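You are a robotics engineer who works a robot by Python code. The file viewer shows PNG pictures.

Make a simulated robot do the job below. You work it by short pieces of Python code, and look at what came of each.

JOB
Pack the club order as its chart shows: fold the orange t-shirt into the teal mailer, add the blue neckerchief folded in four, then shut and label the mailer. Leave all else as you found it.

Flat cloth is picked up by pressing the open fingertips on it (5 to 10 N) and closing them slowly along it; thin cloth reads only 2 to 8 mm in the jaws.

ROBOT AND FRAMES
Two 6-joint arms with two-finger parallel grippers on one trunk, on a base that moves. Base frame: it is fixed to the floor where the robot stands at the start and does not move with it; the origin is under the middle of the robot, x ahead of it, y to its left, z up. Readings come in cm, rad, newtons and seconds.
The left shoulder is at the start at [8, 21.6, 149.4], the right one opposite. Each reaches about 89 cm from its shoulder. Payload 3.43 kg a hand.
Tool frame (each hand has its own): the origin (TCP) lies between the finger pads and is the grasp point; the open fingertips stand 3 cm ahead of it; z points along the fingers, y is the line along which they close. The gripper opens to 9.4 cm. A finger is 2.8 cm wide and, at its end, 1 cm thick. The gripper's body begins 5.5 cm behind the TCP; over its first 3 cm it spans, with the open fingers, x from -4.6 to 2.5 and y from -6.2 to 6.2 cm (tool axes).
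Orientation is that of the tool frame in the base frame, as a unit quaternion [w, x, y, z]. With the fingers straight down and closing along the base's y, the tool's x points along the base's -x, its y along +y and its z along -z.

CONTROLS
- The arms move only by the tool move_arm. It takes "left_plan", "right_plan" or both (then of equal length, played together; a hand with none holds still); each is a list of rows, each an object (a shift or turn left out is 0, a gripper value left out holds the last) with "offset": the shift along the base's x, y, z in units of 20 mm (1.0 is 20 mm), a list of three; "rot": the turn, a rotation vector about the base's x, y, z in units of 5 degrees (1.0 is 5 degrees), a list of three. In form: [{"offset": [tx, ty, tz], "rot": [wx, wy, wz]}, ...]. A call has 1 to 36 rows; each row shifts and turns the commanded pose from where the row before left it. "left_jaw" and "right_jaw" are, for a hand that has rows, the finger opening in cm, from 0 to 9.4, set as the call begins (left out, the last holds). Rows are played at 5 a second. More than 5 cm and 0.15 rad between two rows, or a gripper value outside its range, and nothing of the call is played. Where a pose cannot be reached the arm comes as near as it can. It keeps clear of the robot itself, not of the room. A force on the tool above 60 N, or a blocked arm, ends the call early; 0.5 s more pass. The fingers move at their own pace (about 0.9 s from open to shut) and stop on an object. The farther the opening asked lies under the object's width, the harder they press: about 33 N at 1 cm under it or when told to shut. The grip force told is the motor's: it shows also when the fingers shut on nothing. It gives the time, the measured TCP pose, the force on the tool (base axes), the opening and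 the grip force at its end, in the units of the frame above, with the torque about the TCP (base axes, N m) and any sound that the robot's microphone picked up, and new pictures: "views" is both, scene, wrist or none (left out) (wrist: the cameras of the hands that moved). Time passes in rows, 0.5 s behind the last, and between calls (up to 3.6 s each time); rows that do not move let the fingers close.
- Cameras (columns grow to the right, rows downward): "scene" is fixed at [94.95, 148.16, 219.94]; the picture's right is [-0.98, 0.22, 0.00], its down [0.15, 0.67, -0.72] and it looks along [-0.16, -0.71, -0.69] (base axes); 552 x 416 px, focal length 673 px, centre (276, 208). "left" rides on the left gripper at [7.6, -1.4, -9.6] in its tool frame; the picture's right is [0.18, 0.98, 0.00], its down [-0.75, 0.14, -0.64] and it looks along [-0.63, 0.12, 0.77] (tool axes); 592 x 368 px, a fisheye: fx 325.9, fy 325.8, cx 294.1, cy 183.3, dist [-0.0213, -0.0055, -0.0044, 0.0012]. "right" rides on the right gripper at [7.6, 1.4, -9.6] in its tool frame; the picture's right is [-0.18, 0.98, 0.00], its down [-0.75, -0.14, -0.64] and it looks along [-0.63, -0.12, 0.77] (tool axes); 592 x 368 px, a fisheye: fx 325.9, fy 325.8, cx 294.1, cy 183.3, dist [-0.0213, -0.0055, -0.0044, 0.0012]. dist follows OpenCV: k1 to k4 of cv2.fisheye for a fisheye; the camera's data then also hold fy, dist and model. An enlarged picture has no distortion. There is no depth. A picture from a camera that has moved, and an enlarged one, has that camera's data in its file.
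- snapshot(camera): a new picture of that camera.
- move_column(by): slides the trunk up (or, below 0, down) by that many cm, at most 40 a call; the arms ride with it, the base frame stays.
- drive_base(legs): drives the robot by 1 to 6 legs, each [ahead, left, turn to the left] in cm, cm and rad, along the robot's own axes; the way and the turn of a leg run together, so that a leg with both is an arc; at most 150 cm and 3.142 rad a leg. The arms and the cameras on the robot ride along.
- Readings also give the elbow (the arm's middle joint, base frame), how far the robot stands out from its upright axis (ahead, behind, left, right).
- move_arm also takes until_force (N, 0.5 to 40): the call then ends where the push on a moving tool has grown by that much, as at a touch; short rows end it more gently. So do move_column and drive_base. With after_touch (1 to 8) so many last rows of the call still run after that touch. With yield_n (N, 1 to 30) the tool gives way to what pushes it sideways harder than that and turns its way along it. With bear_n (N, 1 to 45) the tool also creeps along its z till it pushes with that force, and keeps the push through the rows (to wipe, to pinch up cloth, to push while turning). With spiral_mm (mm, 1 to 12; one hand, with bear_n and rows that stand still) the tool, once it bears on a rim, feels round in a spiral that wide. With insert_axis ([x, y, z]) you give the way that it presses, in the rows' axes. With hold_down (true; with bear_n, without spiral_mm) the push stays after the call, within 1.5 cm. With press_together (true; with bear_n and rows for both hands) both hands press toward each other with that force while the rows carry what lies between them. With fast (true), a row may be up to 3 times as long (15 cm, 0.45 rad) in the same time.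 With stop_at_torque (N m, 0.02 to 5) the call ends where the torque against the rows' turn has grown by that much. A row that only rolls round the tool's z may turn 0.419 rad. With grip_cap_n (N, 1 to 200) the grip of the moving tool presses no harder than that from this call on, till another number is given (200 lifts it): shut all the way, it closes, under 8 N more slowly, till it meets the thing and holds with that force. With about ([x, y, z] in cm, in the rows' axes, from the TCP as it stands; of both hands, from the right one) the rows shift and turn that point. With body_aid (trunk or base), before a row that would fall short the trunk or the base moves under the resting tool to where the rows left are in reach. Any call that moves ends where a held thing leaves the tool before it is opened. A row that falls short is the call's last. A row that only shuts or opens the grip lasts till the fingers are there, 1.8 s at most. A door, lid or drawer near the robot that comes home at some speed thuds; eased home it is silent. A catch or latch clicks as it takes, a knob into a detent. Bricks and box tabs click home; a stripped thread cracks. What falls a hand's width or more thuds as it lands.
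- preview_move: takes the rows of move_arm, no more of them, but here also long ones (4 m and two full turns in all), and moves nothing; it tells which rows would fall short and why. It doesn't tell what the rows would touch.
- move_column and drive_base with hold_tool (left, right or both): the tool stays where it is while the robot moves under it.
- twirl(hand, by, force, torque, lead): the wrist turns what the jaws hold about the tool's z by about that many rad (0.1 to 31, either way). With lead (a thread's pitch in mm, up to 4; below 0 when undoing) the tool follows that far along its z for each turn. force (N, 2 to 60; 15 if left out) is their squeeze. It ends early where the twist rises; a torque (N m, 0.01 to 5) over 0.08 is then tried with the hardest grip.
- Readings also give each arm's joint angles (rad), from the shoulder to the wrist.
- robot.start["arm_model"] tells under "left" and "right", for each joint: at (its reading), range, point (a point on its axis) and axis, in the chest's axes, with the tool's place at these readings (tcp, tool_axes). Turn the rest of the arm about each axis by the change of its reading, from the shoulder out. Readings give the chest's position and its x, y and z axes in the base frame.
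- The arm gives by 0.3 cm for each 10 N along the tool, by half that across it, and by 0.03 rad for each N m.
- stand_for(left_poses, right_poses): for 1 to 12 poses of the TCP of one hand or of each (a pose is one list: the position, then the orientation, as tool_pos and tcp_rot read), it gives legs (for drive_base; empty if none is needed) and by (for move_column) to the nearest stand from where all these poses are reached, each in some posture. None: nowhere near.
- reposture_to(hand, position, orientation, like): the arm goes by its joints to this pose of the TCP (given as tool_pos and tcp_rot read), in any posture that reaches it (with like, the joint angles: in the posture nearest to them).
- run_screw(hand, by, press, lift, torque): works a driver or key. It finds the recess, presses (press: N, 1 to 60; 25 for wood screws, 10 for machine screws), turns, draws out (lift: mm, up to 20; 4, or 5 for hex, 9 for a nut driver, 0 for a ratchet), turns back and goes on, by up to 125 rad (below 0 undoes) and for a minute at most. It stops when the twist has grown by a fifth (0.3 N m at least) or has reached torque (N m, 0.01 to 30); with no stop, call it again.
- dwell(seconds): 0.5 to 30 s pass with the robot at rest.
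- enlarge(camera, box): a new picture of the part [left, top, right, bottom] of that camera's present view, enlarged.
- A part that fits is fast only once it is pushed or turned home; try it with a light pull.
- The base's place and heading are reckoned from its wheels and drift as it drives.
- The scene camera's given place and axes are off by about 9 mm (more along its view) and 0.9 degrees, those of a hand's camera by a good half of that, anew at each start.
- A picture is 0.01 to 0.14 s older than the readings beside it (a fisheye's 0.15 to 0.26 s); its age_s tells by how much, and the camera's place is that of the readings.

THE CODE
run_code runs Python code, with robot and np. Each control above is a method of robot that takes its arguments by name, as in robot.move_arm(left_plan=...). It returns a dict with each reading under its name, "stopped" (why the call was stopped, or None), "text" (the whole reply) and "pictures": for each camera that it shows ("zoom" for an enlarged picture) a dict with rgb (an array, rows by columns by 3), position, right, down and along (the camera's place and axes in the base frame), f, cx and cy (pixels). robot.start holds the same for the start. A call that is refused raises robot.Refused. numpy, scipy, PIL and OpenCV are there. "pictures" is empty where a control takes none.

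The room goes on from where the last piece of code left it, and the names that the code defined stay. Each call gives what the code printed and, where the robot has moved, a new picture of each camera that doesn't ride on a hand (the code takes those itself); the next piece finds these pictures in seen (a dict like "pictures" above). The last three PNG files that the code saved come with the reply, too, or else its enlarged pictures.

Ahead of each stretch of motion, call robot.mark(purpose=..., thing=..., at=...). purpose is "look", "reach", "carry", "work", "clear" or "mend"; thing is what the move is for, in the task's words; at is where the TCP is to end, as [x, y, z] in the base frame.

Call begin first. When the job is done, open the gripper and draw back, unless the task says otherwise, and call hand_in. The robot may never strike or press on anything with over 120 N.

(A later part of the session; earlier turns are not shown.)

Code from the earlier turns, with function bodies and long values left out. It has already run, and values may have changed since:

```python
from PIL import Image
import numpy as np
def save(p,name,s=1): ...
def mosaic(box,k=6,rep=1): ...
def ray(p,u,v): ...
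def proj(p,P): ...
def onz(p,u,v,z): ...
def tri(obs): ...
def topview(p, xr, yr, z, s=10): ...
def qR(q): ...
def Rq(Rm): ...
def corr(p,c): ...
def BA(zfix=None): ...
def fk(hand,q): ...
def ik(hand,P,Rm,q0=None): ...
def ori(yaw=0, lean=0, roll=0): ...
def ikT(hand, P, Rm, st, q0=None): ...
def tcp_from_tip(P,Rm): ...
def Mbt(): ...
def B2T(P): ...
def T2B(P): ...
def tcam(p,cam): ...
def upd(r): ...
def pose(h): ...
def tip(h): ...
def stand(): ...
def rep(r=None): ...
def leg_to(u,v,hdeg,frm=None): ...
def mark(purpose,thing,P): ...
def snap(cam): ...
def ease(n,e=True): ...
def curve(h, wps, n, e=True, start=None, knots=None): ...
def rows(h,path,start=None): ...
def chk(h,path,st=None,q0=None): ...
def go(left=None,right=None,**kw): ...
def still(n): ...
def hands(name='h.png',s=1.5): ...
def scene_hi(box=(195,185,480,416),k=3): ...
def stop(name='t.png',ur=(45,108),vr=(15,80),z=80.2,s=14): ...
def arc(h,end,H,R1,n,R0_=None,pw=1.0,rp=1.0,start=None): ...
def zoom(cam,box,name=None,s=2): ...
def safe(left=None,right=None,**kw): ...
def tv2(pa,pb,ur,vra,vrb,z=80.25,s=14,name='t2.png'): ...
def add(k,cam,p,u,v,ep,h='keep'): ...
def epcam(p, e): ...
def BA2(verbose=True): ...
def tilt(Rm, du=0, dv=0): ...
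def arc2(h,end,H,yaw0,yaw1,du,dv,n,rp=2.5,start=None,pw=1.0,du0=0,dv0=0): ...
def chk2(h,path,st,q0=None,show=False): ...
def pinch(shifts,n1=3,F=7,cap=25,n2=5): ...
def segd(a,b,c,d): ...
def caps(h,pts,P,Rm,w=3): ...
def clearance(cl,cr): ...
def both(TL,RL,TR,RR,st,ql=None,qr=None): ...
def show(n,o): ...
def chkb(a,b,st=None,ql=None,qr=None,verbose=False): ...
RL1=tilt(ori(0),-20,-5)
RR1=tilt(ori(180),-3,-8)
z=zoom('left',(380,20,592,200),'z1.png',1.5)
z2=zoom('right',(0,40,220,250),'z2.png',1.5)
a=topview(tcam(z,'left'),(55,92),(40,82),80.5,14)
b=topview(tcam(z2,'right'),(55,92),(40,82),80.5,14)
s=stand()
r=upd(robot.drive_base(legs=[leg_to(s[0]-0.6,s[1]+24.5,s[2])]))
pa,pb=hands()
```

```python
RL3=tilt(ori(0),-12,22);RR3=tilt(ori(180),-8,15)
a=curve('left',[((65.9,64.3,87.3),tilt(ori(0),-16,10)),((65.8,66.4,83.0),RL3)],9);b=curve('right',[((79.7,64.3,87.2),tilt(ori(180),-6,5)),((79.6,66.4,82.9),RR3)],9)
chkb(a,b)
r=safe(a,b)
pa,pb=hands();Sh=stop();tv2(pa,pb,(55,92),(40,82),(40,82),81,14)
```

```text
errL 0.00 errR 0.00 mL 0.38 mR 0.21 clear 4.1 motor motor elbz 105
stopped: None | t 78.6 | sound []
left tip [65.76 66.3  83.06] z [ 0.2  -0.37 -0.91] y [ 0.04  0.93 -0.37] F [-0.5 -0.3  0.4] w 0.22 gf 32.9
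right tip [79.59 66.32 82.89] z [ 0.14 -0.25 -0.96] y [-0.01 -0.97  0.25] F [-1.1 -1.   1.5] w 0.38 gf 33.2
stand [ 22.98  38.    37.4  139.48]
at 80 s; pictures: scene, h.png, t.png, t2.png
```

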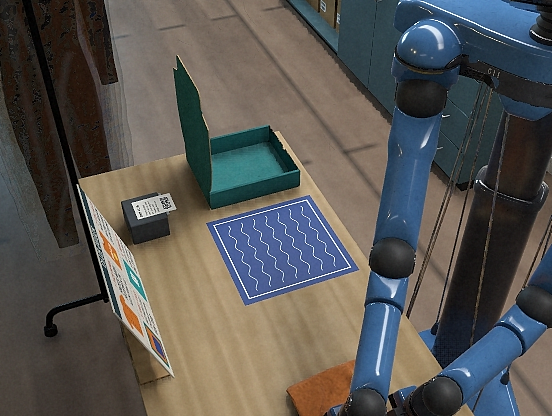

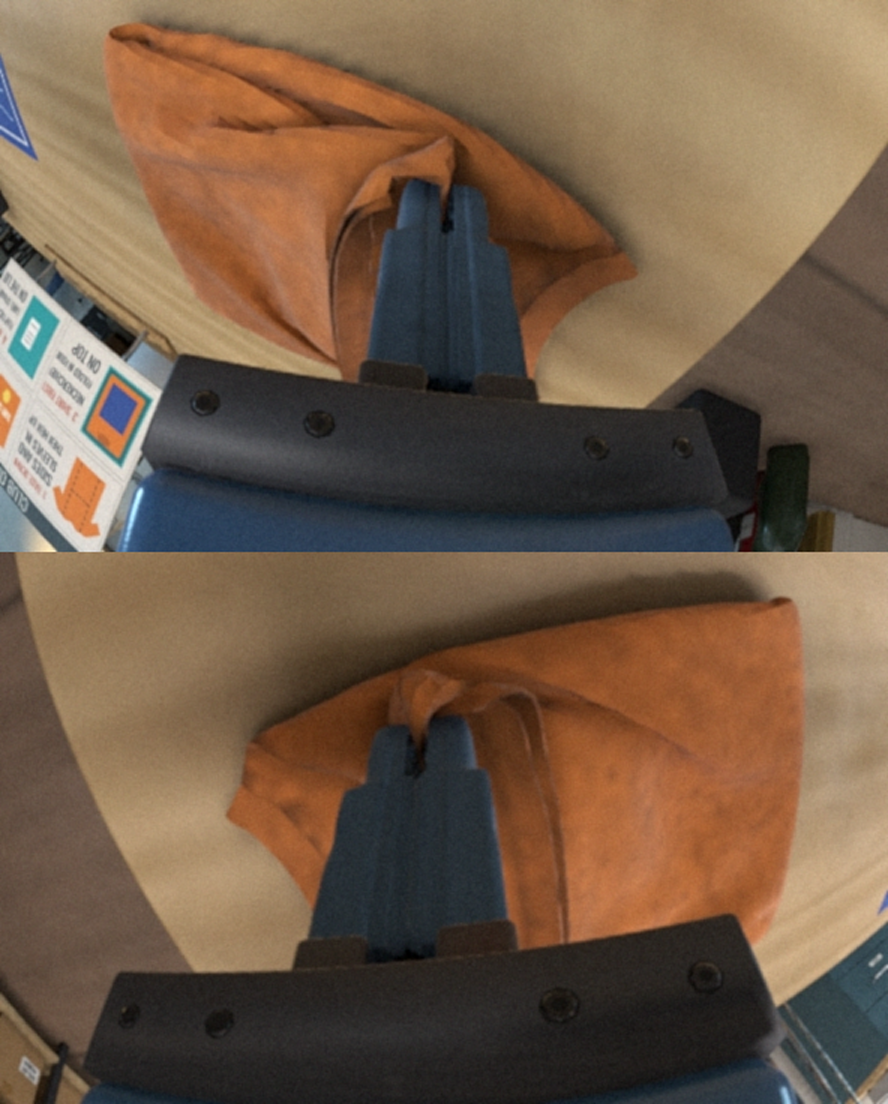

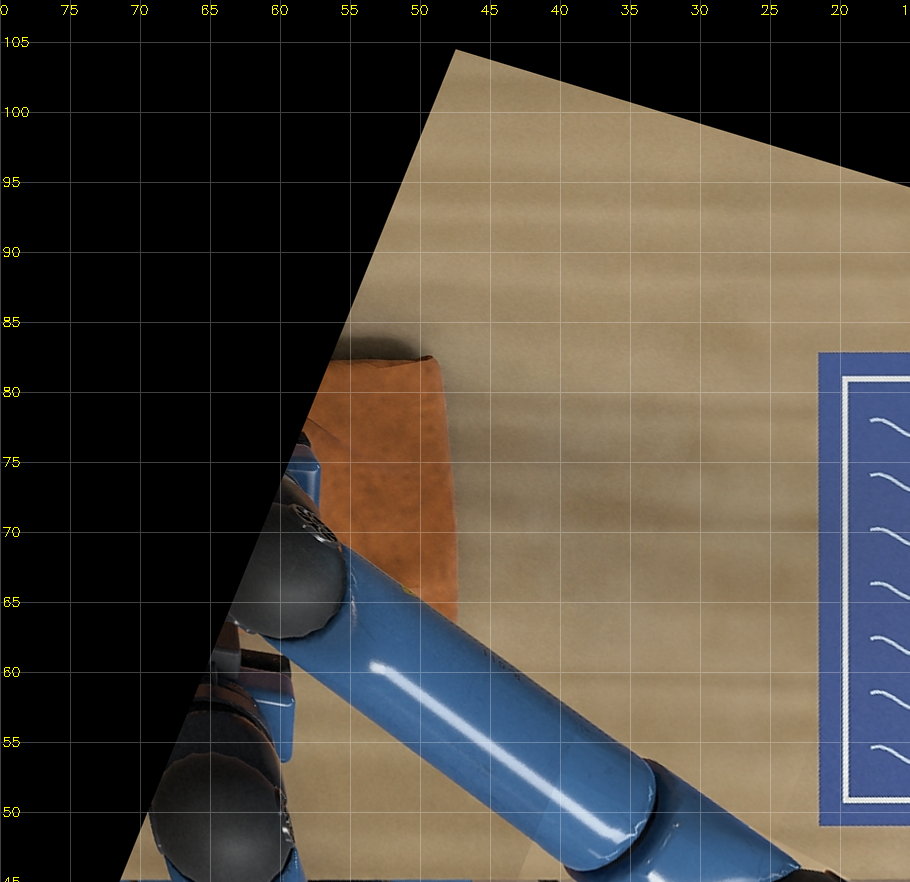

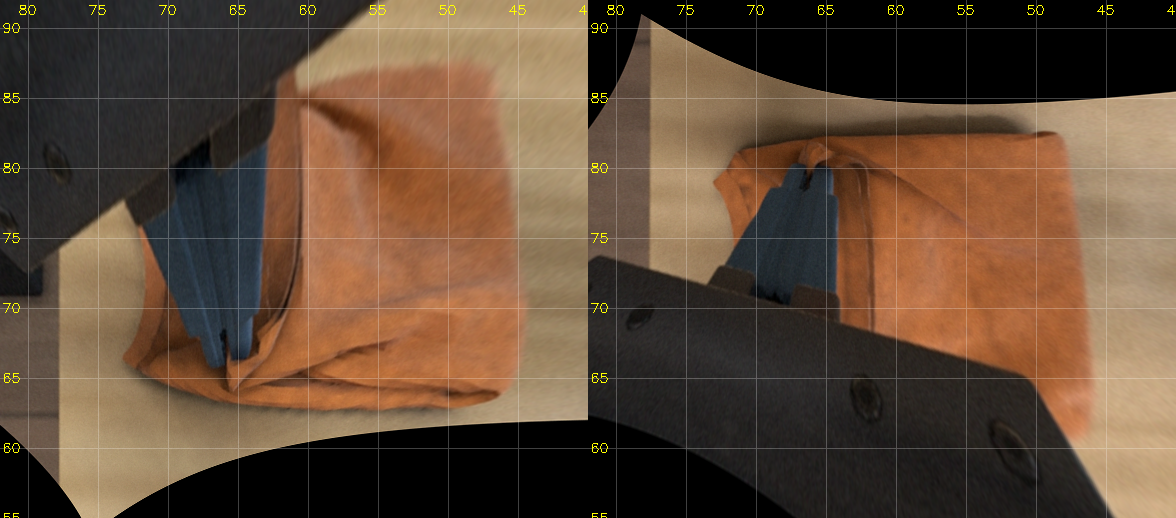

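```python
a=curve('left',[((65.6,69.0,82.6),tilt(ori(0),-12,24))],4);b=curve('right',[((79.6,67.1,82.6),tilt(ori(180),-10,15))],4)
chkb(a,b)
r=safe(a,b)
a=curve('left',[((65.6,69.2,82.6),tilt(ori(0),-12,22)),((65.6,72,82.3),tilt(ori(0),-12,12)),((65.6,73,85.5),tilt(ori(0),-12,5))],9,knots=[0.28,0.7,1],e=False)
b=curve('right',[((79.6,67.3,82.6),tilt(ori(180),-10,13)),((79.4,70.5,82.4),tilt(ori(180),-10,4)),((79.2,71.5,85.5),tilt(ori(180),-8,0))],9,knots=[0.28,0.7,1],e=False)
chkb(a,b)
mark('clear','orange t-shirt',(72,72,88.5))
r=safe(a,b,left_jaw=1.8,right_jaw=1.8)
pa,pb=hands();tv2(pa,pb,(55,92),(40,82),(40,82),81.5,14)
```

```text
errL 0.00 errR 0.00 mL 0.46 mR 0.51 clear 4.1 motor motor elbz 107
stopped: None | t 84.2 | sound []
left tip [65.65 68.96 82.55] z [ 0.2  -0.41 -0.89] y [ 0.04  0.91 -0.41] F [-0.3 -2.5  0. ] w 0.22 gf 33.1
right tip [79.62 67.15 82.6 ] z [ 0.17 -0.26 -0.95] y [-0.02 -0.96  0.26] F [-2.6 -1.1  1.4] w 0.38 gf 32.9
stand [ 22.98  38.    37.4  139.48]
errL 0.00 errR 0.00 mL 0.43 mR 0.54 clear 4.1 motor motor elbz 106
stopped: None | t 86.6 | sound []
left tip [65.56 72.99 85.49] z [ 0.21 -0.09 -0.97] y [ 0.01  1.   -0.09] F [ 0.7 -0.8 -1. ] w 1.82 gf 0.1
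right tip [79.15 71.45 85.52] z [ 0.14  0.   -0.99] y [-0.01 -1.   -0.  ] F [-1.   0.4  0.5] w 1.79 gf 0.1
stand [ 22.98  37.99  37.4  139.48]
at 87 s; pictures: scene, h.png, t2.png
```

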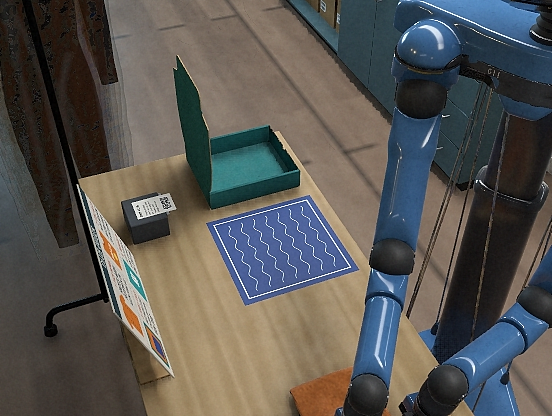

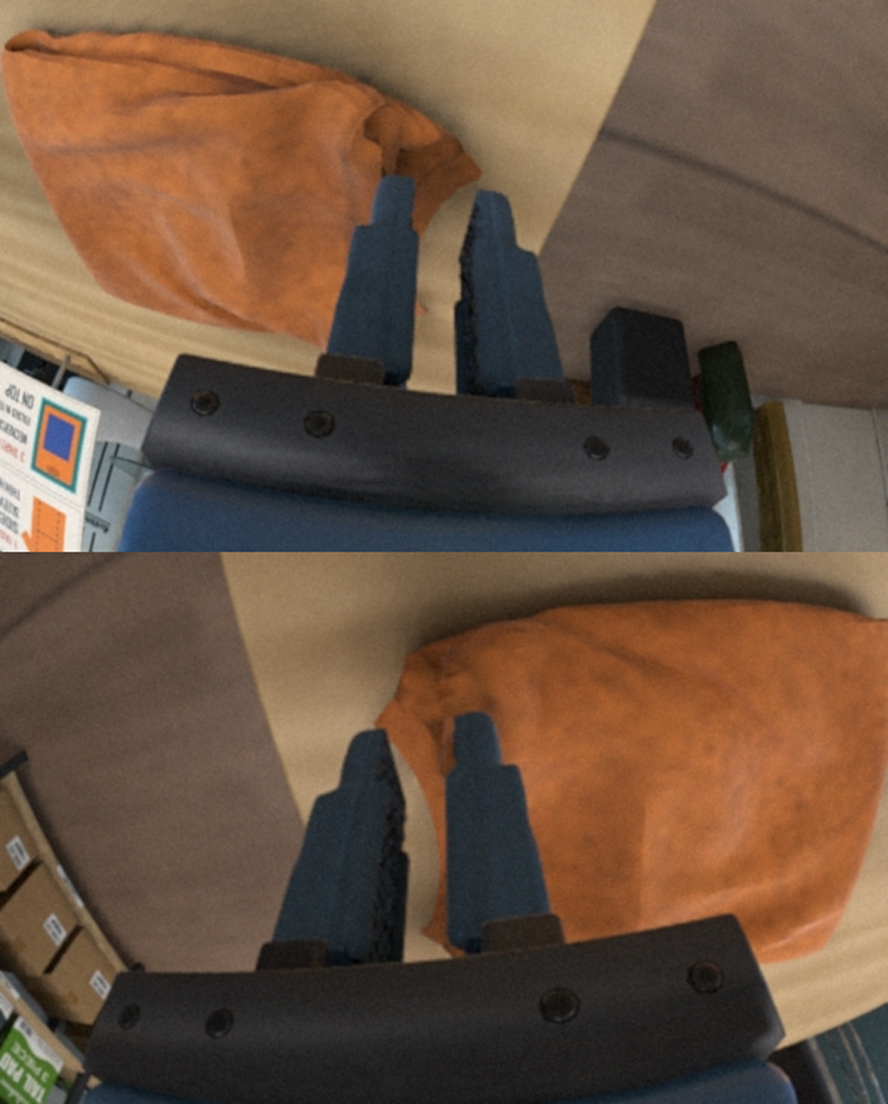

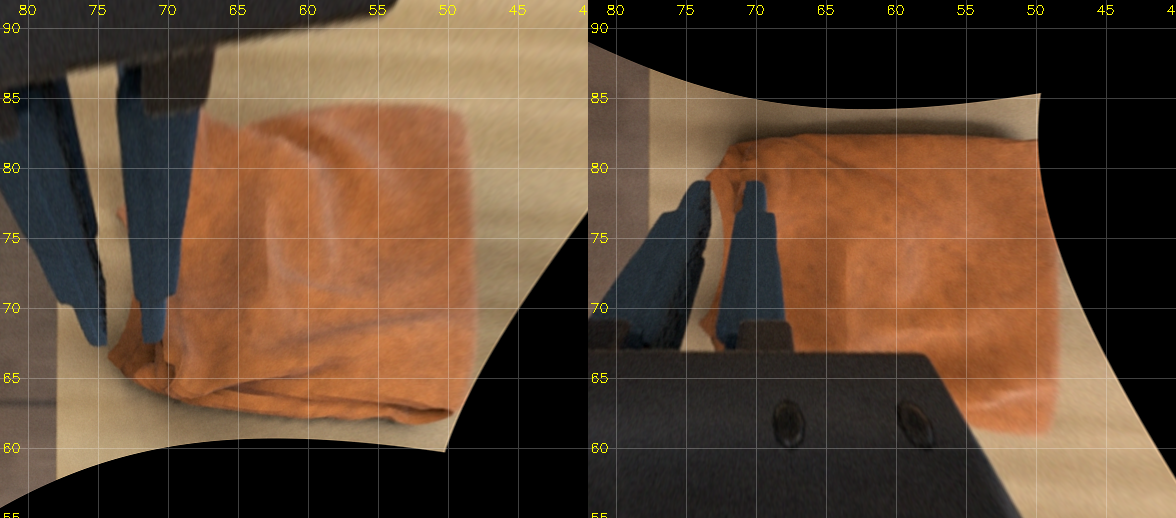

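```python
A=tcam(pa,'left');B=tcam(pb,'right')
ims=[]
z=zoom('left',(330,0,592,200),'z1.png',1.5);z2=zoom('right',(0,0,220,300),'z2.png',1.5)
for p in (A,tcam(z,'left'),B,tcam(z2,'right')):
    ims.append(topview(p,(-60,160),(40,220),0,2.5))
Image.fromarray(np.vstack([np.hstack(ims[:2]),np.hstack(ims[2:])])).save('t.png')
for u,v in [(592,345),(610,308),(595,400)]: print('bin',onz(A,u/1.5,v/1.5,0).round(0))
for u,v in [(22,755-552),(135,968-552)]: print('shelf',onz(B,u/1.5,v/1.5,0).round(0))
```

```text
bin [199. 143.   0.]
bin [175. 139.   0.]
bin [244. 166.   0.]
shelf [ 73. 206.   0.]
shelf [-17. 211.   0.]
at 87 s; pictures: z1.png, z2.png, t.png
```

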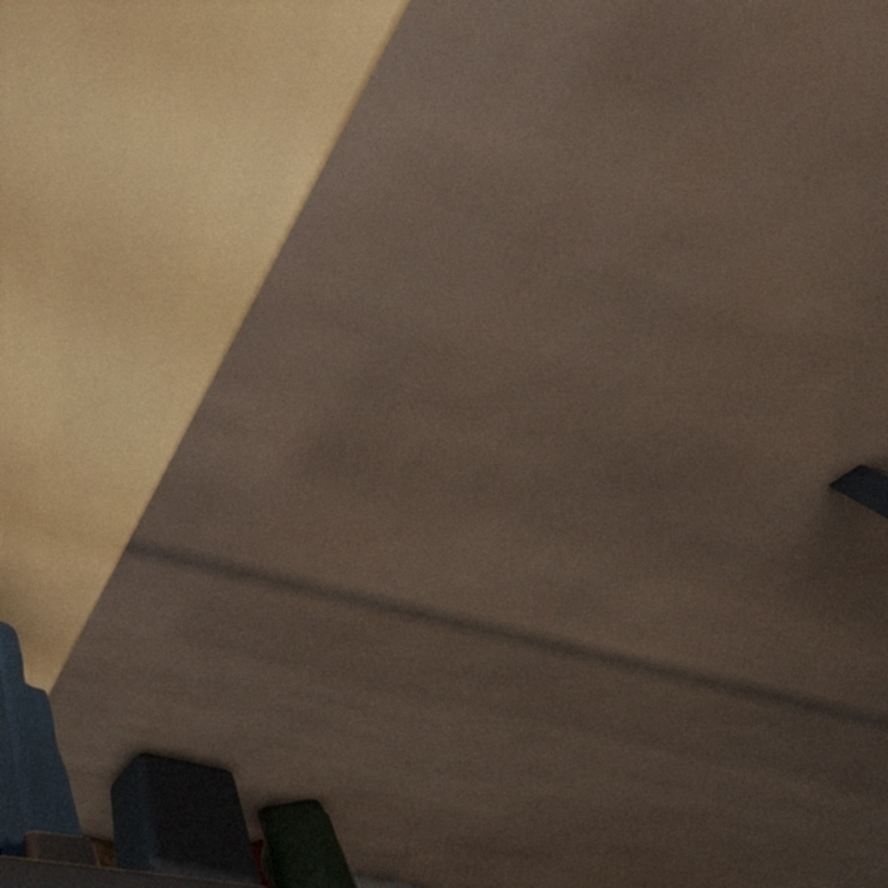

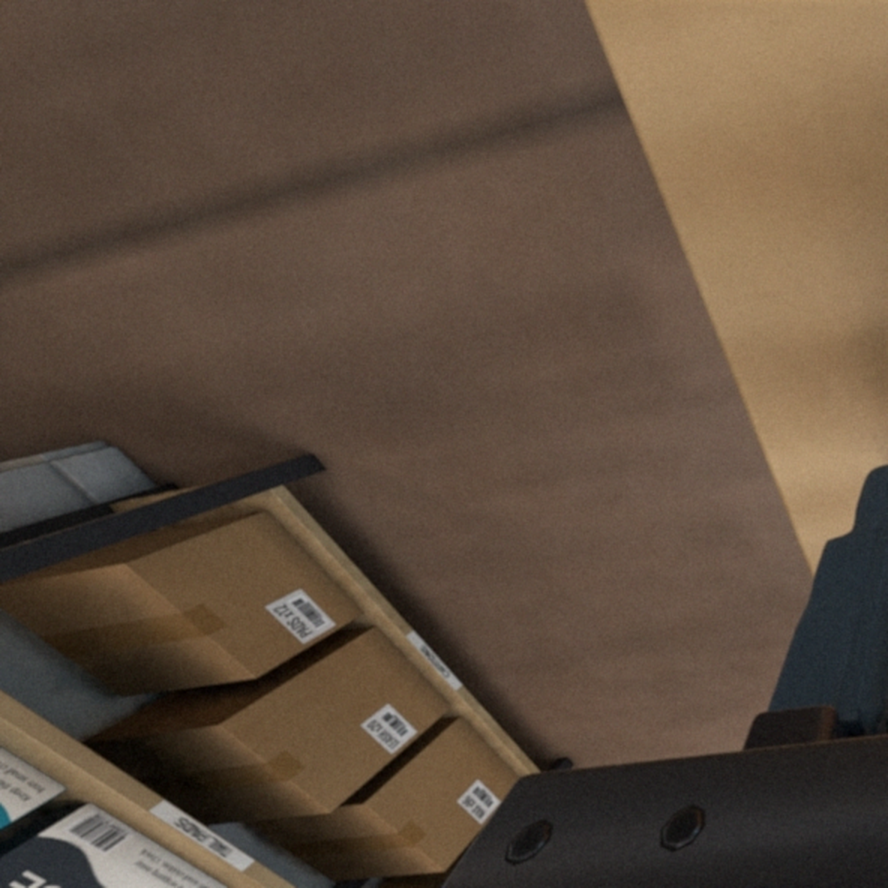

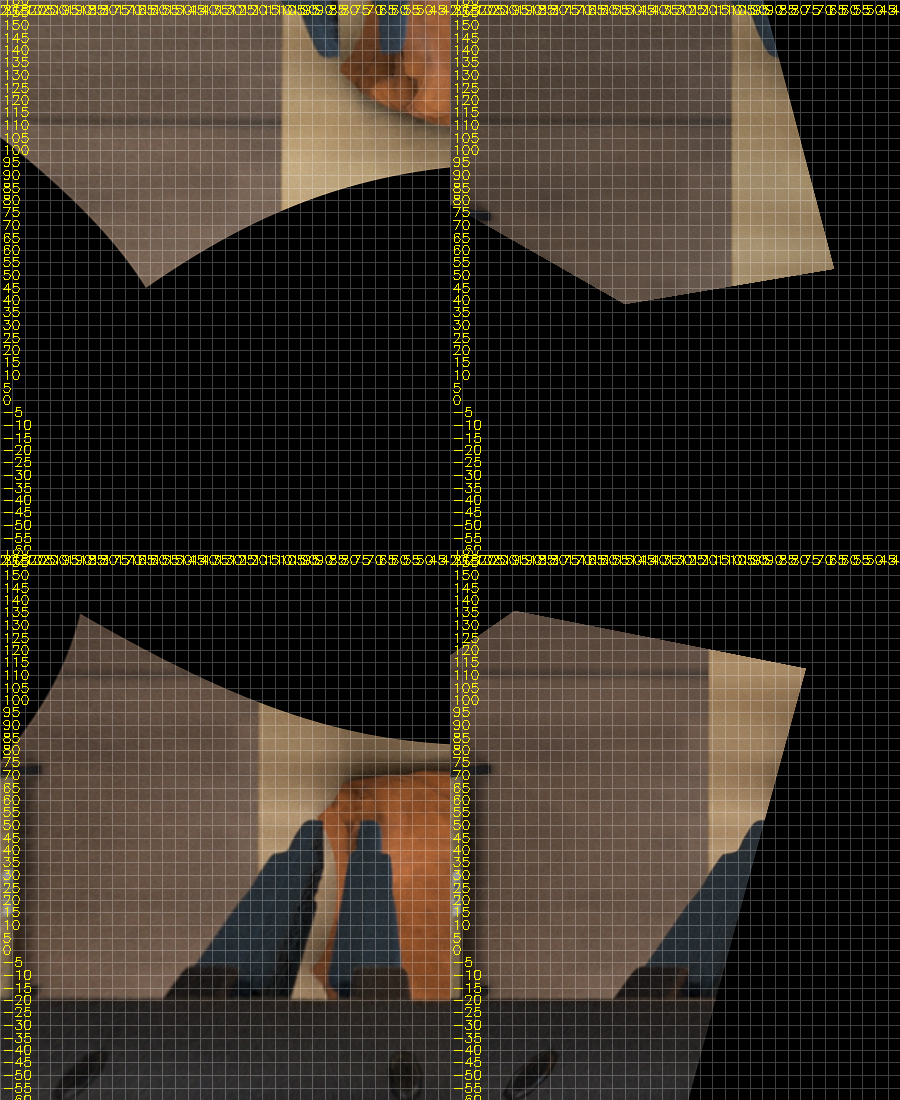

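```python
RLp=tilt(ori(0),-14,0);RRp=tilt(ori(180),-2,0)
a=curve('left',[((65.9,60,86),RLp),((66.2,46.3,85),RLp),((66.3,45.2,80.62),RLp)],14,knots=[0.35,0.75,1]);b=curve('right',[((79.0,59.5,86),RRp),((78.9,46.6,85),RRp),((78.9,45.7,80.32),RRp)],14,knots=[0.35,0.75,1])
chkb(a,b)
mark('reach','orange t-shirt',(72.5,45.5,83.3))
r=safe(a,b,left_jaw=1.0,right_jaw=1.0)
a=curve('left',[((66.3,50.8,80.62),RLp)],6);b=curve('right',[((78.9,51.1,80.32),RRp)],6)
mark('work','orange t-shirt',(72.5,58,83.3))
r=safe(a,b)
pa,pb=hands();tv2(pa,pb,(55,92),(45,88),(45,88),81,14)
```

```text
errL 0.00 errR 0.00 mL 0.43 mR 0.22 clear -1.6 fore fore elbz 104
Traceback (most recent call last):
  File "code46", line 6, in <module>
    r=safe(a,b,left_jaw=1.0,right_jaw=1.0)
  File "code23", line 8, in safe
    raise RuntimeError(pv['text'])
RuntimeError: left hand would fall short: row 11, 12 (row 11: the arm would meet the other arm; short by 0.6 cm and 0.0 rad; another posture of the arm reaches the last pose; with body_aid the robot looks for a place from which the rows are in reach)
at 87 s; pictures: scene
```

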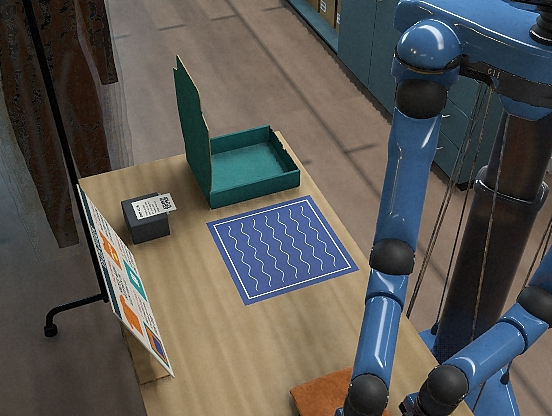

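```python
RLp=tilt(ori(0),-24,4);RRp=tilt(ori(180),-2,-13)
a=curve('left',[((65.9,60,86),tilt(ori(0),-18,4)),((66.2,46.3,85),RLp),((66.3,45.4,80.85),RLp)],14,knots=[0.35,0.75,1]);b=curve('right',[((79.0,59.5,86),tilt(ori(180),-4,-7)),((78.9,46.6,85),RRp),((78.9,46.0,80.55),RRp)],14,knots=[0.35,0.75,1])
chkb(a,b)
mark('reach','orange t-shirt',(72.5,45.5,83.3))
r=safe(a,b,left_jaw=1.0,right_jaw=1.0)
a=curve('left',[((66.3,51.0,80.85),RLp)],6);b=curve('right',[((78.9,51.4,80.55),RRp)],6)
mark('work','orange t-shirt',(72.5,58,83.3))
r=safe(a,b)
pa,pb=hands();tv2(pa,pb,(55,92),(45,88),(45,88),81,14)
```

```text
errL 0.00 errR 0.00 mL 0.43 mR 0.27 clear 3.9 body fore elbz 104
stopped: None | t 90.2 | sound []
left tip [66.34 45.38 80.87] z [ 0.4  -0.06 -0.91] y [ 0.01  1.   -0.06] F [-0.9 -1.2  1. ] w 0.93 gf 0.0
right tip [78.99 46.02 80.55] z [ 0.03  0.23 -0.97] y [ 0.01 -0.97 -0.23] F [-0.7  0.1  1.8] w 0.98 gf 0.1
stand [ 22.98  38.    37.4  139.48]
stopped: None | t 91.8 | sound []
left tip [66.3  51.03 80.87] z [ 0.41 -0.07 -0.91] y [ 0.02  1.   -0.07] F [ 0.4 -2.9  0.2] w 0.93 gf 0.1
right tip [78.89 51.37 80.56] z [ 0.04  0.22 -0.97] y [ 0.   -0.98 -0.22] F [-1.4 -1.5  1.3] w 0.98 gf 0.1
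stand [ 22.98  38.    37.4  139.48]
at 92 s; pictures: scene, h.png, t2.png
```

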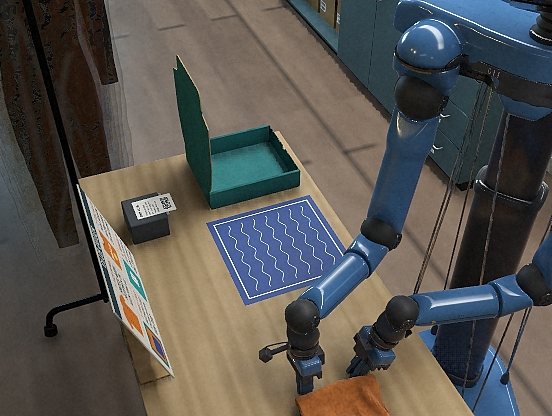

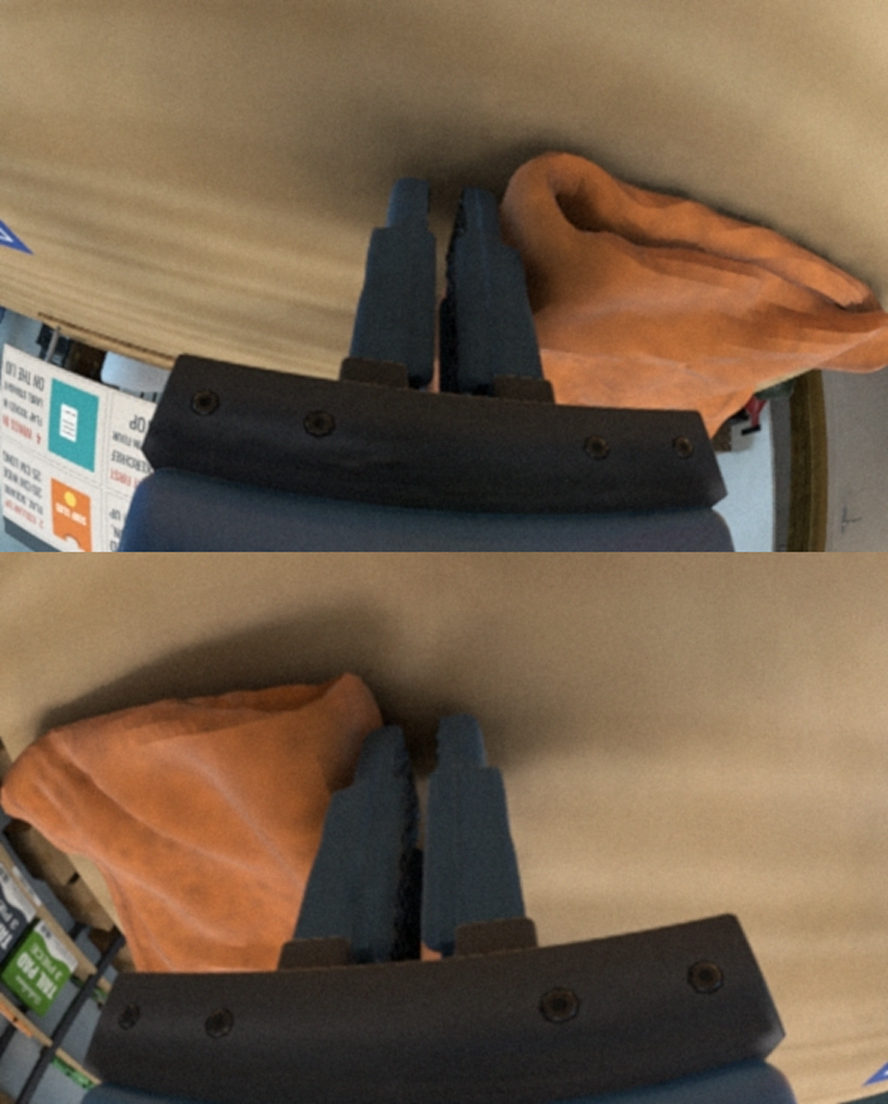

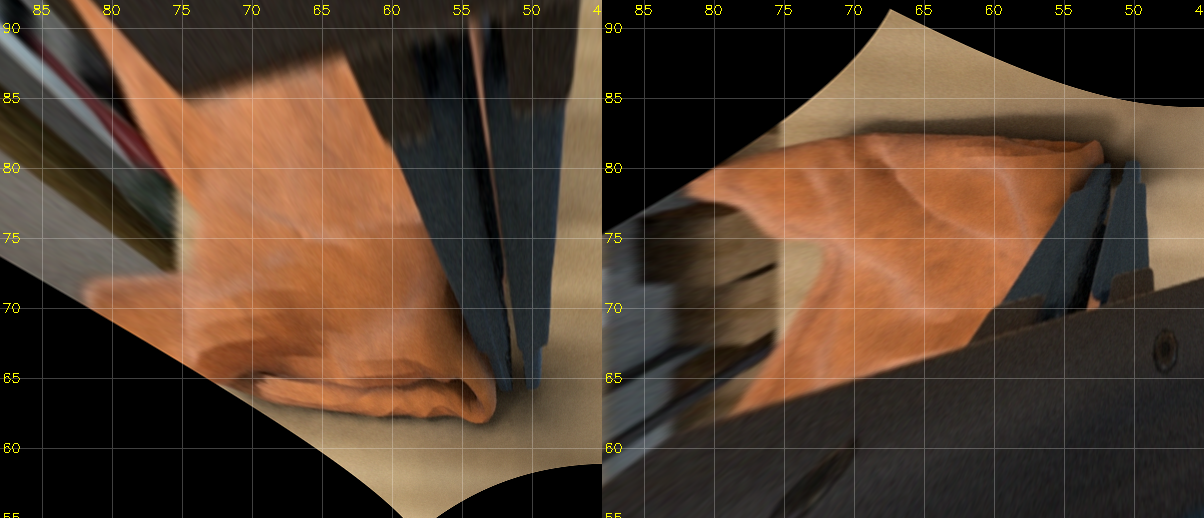

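```python
z=zoom('left',(400,90,592,280),'z1.png',1.7);z2=zoom('right',(0,70,200,280),'z2.png',1.7)
print(tcam(z,'left')['position'],tcam(z2,'right')['position'])
Image.fromarray(mosaic([285,350,400,416],6)).save('m.png')
```

```text
[53.10033801 50.29896002 89.34595974] [85.69652398 46.97610156 91.95308093]
at 92 s; pictures: z1.png, z2.png, m.png
```

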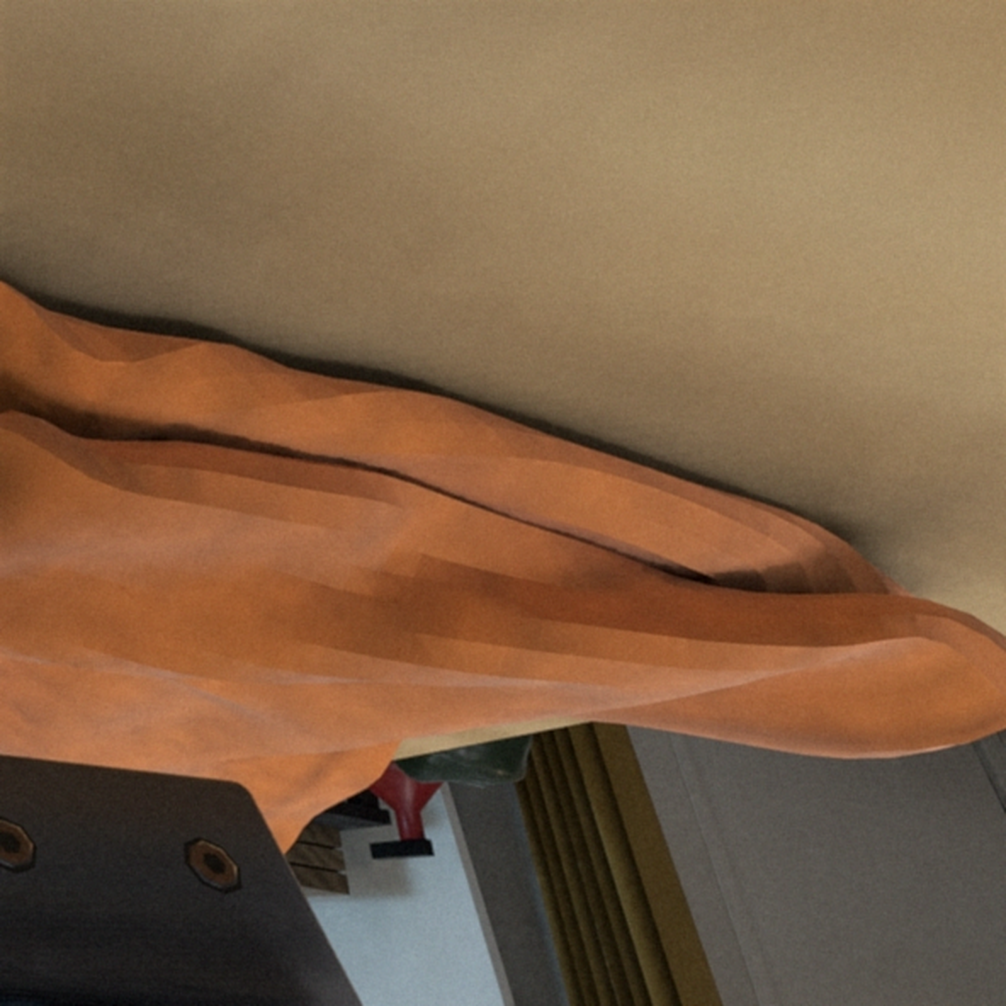

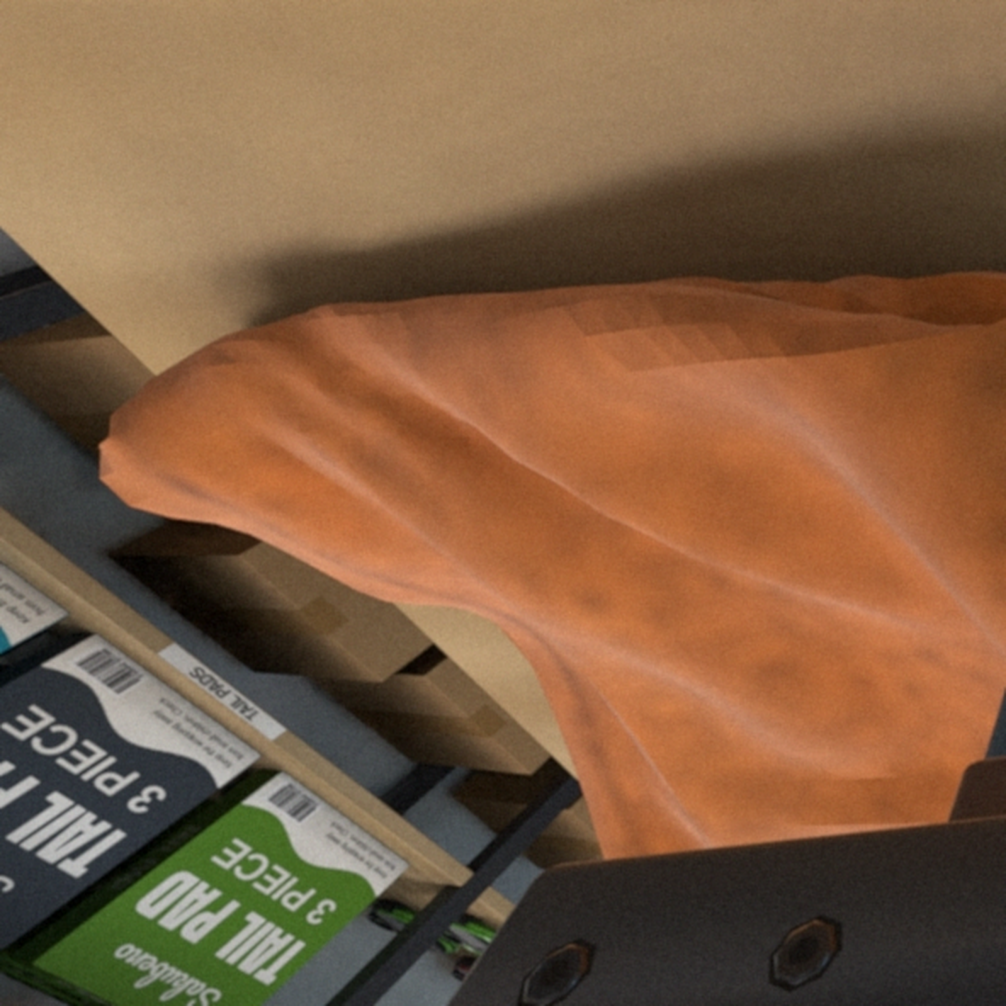

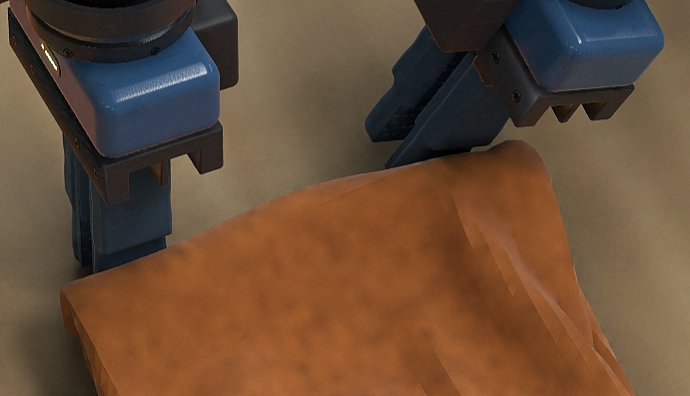

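```python
RLq=tilt(ori(0),-16,6);RRq=tilt(ori(180),-2,0)
a=curve('left',[((66.3,50.2,83),RLp),((66.6,53,86.5),RLq),((67,60,86.5),RLq)],9);b=curve('right',[((78.9,50.6,83),RRp),((78.9,53,86.5),RRq),((78.7,60,86.5),RRq)],9)
chkb(a,b)
mark('mend','orange t-shirt',(72.5,60,89.5))
r=safe(a,b)
pa,pb=hands();tv2(pa,pb,(55,92),(45,88),(45,88),81.5,14)
z=zoom('left',(330,20,592,260),'z1.png',1.7)
```

```text
errL 0.00 errR 0.00 mL 0.48 mR 0.21 clear 2.7 wrist fore elbz 104
stopped: None | t 94.1 | sound []
left tip [66.94 60.03 86.52] z [ 0.27 -0.11 -0.96] y [ 0.02  0.99 -0.11] F [-1.  -1.5  0.5] w 0.93 gf 0.1
right tip [78.66 60.01 86.45] z [ 0.04 -0.   -1.  ] y [ 0. -1.  0.] F [-1.  -0.7  0.7] w 0.98 gf 0.0
stand [ 22.98  38.    37.4  139.48]
at 94 s; pictures: scene, h.png, t2.png, z1.png
```

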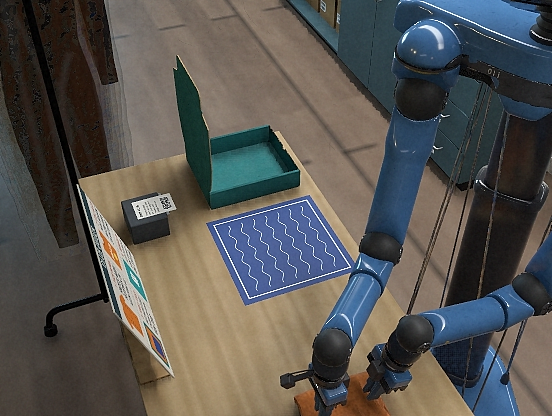

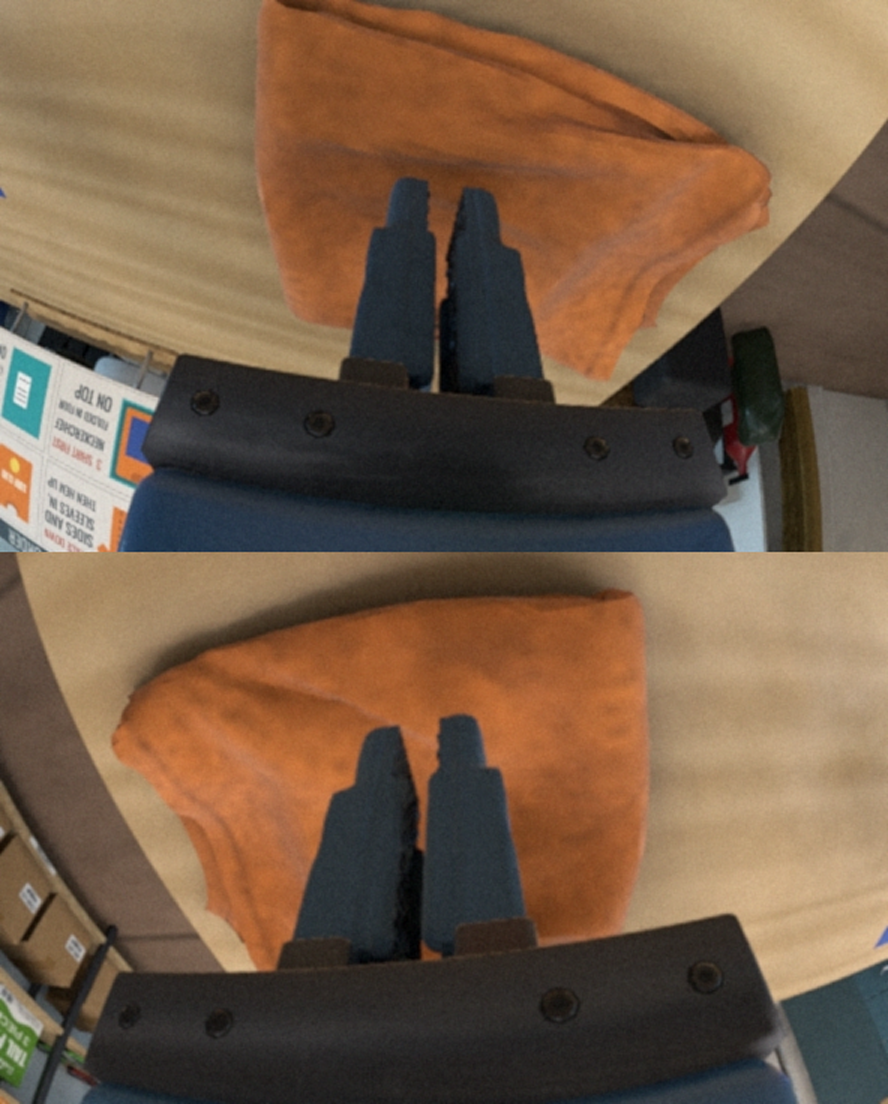

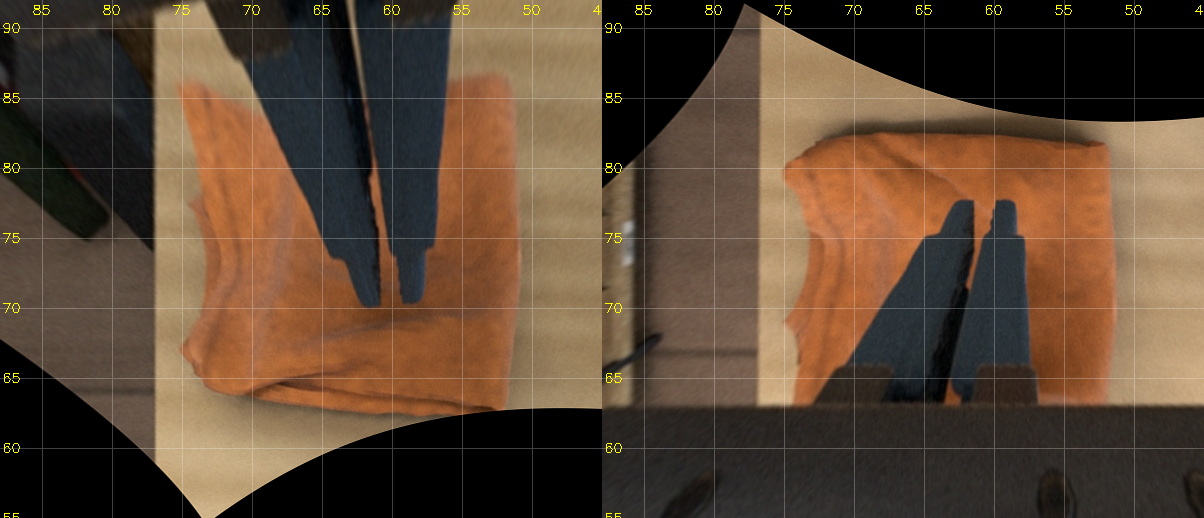

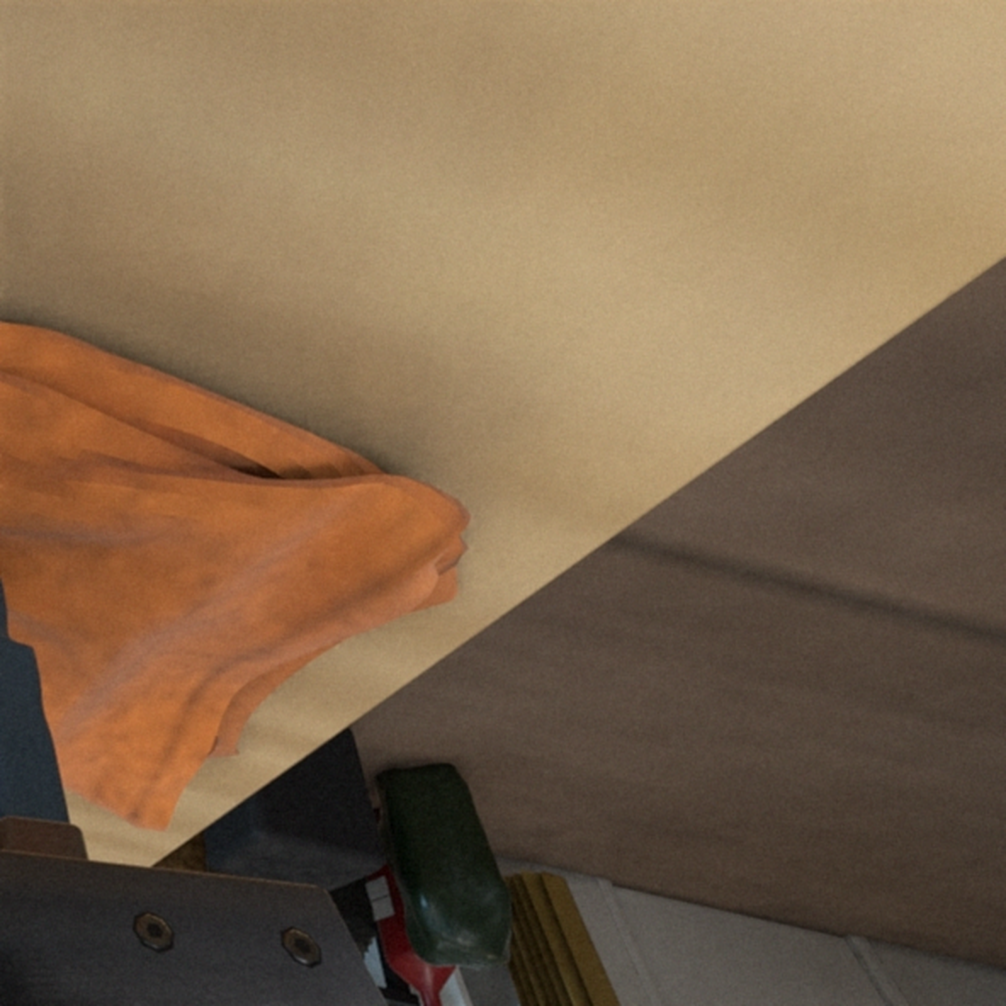

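```python
RLp=tilt(ori(0),-22,3);RRp=tilt(ori(180),-2,-5)
a=curve('left',[((66.6,53.9,85.3),RLp),((66.5,53.3,81.5),RLp)],9,knots=[0.6,1]);b=curve('right',[((78.8,53.9,85.3),RRp),((78.8,53.4,81.1),RRp)],9,knots=[0.6,1])
chkb(a,b)
mark('reach','orange t-shirt',(72.5,53.4,84.1))
r=safe(a,b,left_jaw=5.0,right_jaw=5.0)
a=curve('left',[((66.5,54.6,81.5),RLp)],5,e=False);b=curve('right',[((78.8,54.7,81.1),RRp)],5,e=False)
r=safe(a,b,left_jaw=0.5,right_jaw=0.5,grip_cap_n=10)
pa,pb=hands();tv2(pa,pb,(55,92),(45,88),(45,88),81,14)
```

```text
errL 0.00 errR 0.00 mL 0.49 mR 0.26 clear 3.7 wrist fore elbz 104
stopped: None | t 96.4 | sound []
left tip [66.51 53.3  81.56] z [ 0.38 -0.05 -0.92] y [ 0.01  1.   -0.05] F [-0.7 -0.6  3. ] w 4.98 gf 0.1
right tip [78.87 53.4  81.18] z [ 0.04  0.08 -1.  ] y [-0.01 -1.   -0.08] F [-0.1  0.9  1. ] w 4.98 gf 0.1
stand [ 22.98  38.    37.4  139.49]
stopped: None | t 97.9 | sound []
left tip [66.49 54.58 81.51] z [ 0.37 -0.05 -0.93] y [ 0.    1.   -0.05] F [-0.5 -0.8  1.8] w 3.17 gf 0.9
right tip [78.75 54.67 81.09] z [ 0.03  0.09 -1.  ] y [ 0.   -1.   -0.09] F [-1.5 -0.8  1.2] w 3.17 gf 0.8
stand [ 22.98  38.    37.4  139.48]
at 98 s; pictures: scene, h.png, t2.png
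```

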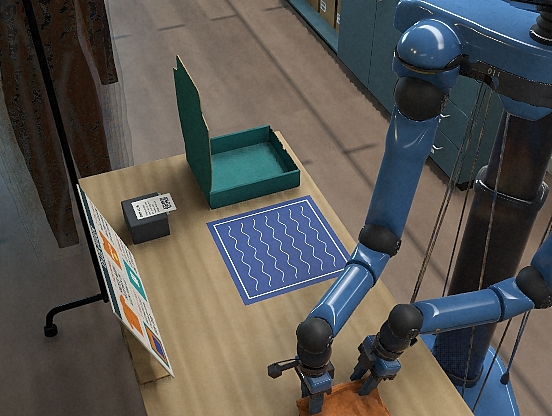

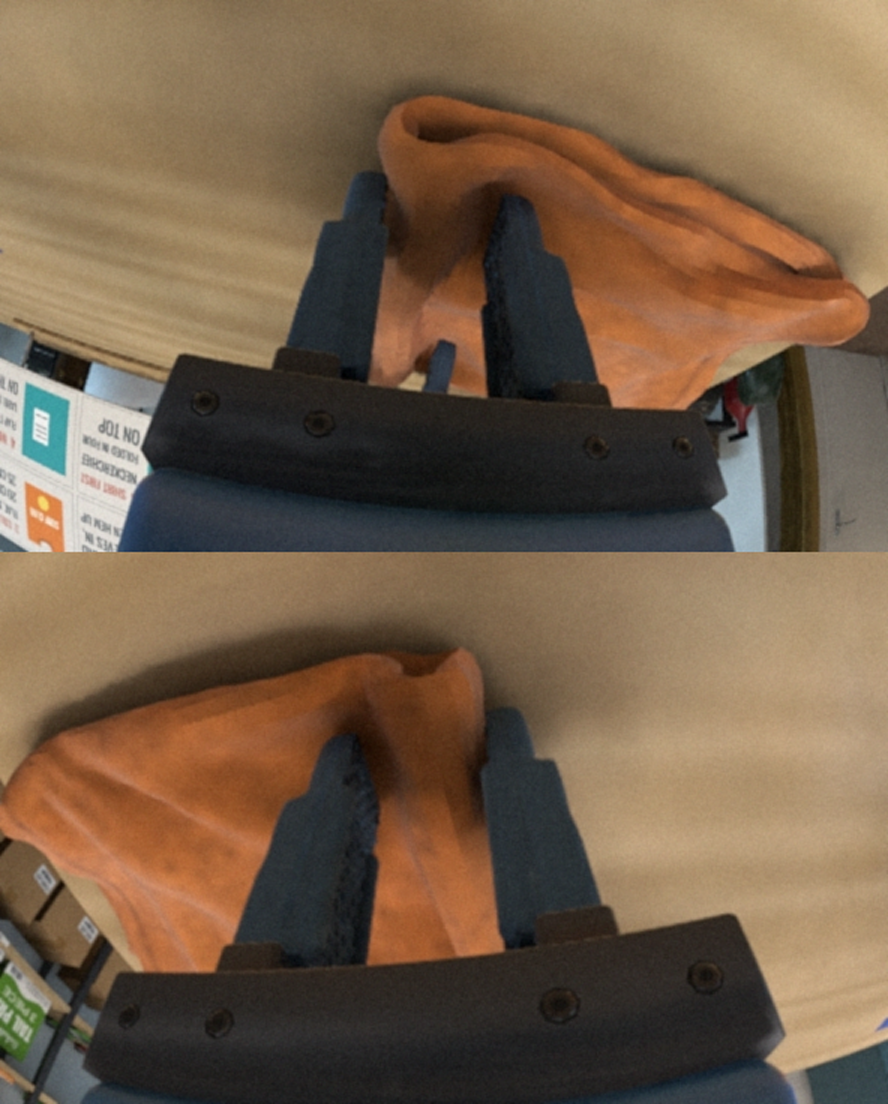

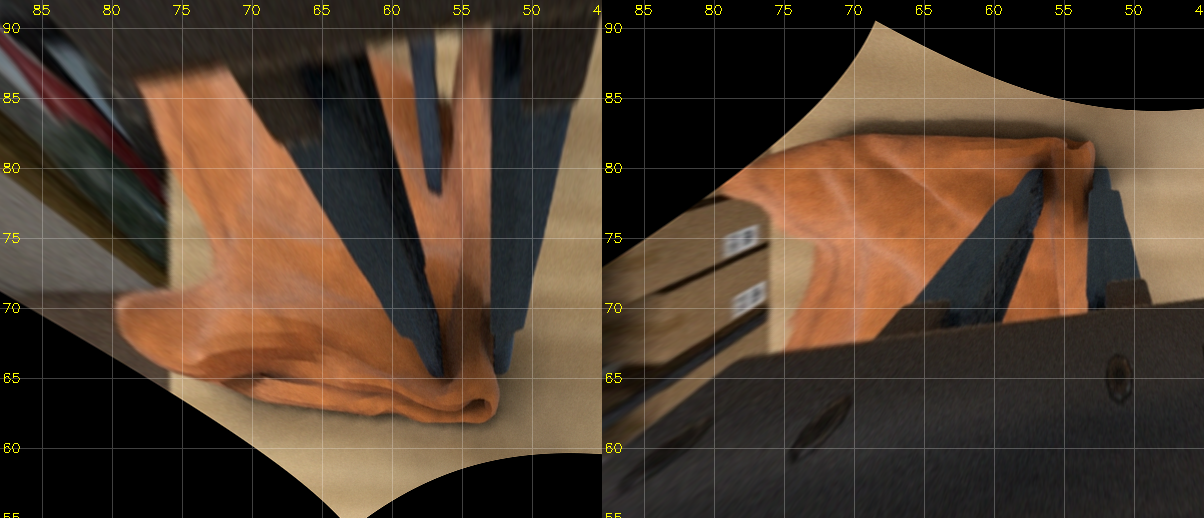

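```python
a=curve('left',[((66.5,55.6,81.5),RLp)],6,e=False);b=curve('right',[((78.8,55.7,81.1),RRp)],6,e=False)
r=safe(a,b,left_jaw=0.3,right_jaw=0.3,grip_cap_n=20)
pa,pb=hands()
```

```text
stopped: None | t 102.8 | sound []
left tip [66.49 55.59 81.5 ] z [ 0.37 -0.05 -0.93] y [ 0.01  1.   -0.05] F [ 0.3 -2.7  1.1] w 0.78 gf 14.9
right tip [78.81 55.7  81.12] z [ 0.03  0.09 -1.  ] y [ 0.   -1.   -0.09] F [-1.6 -1.1  3. ] w 0.91 gf 19.1
stand [ 22.98  38.    37.4  139.49]
at 103 s; pictures: scene, h.png
```

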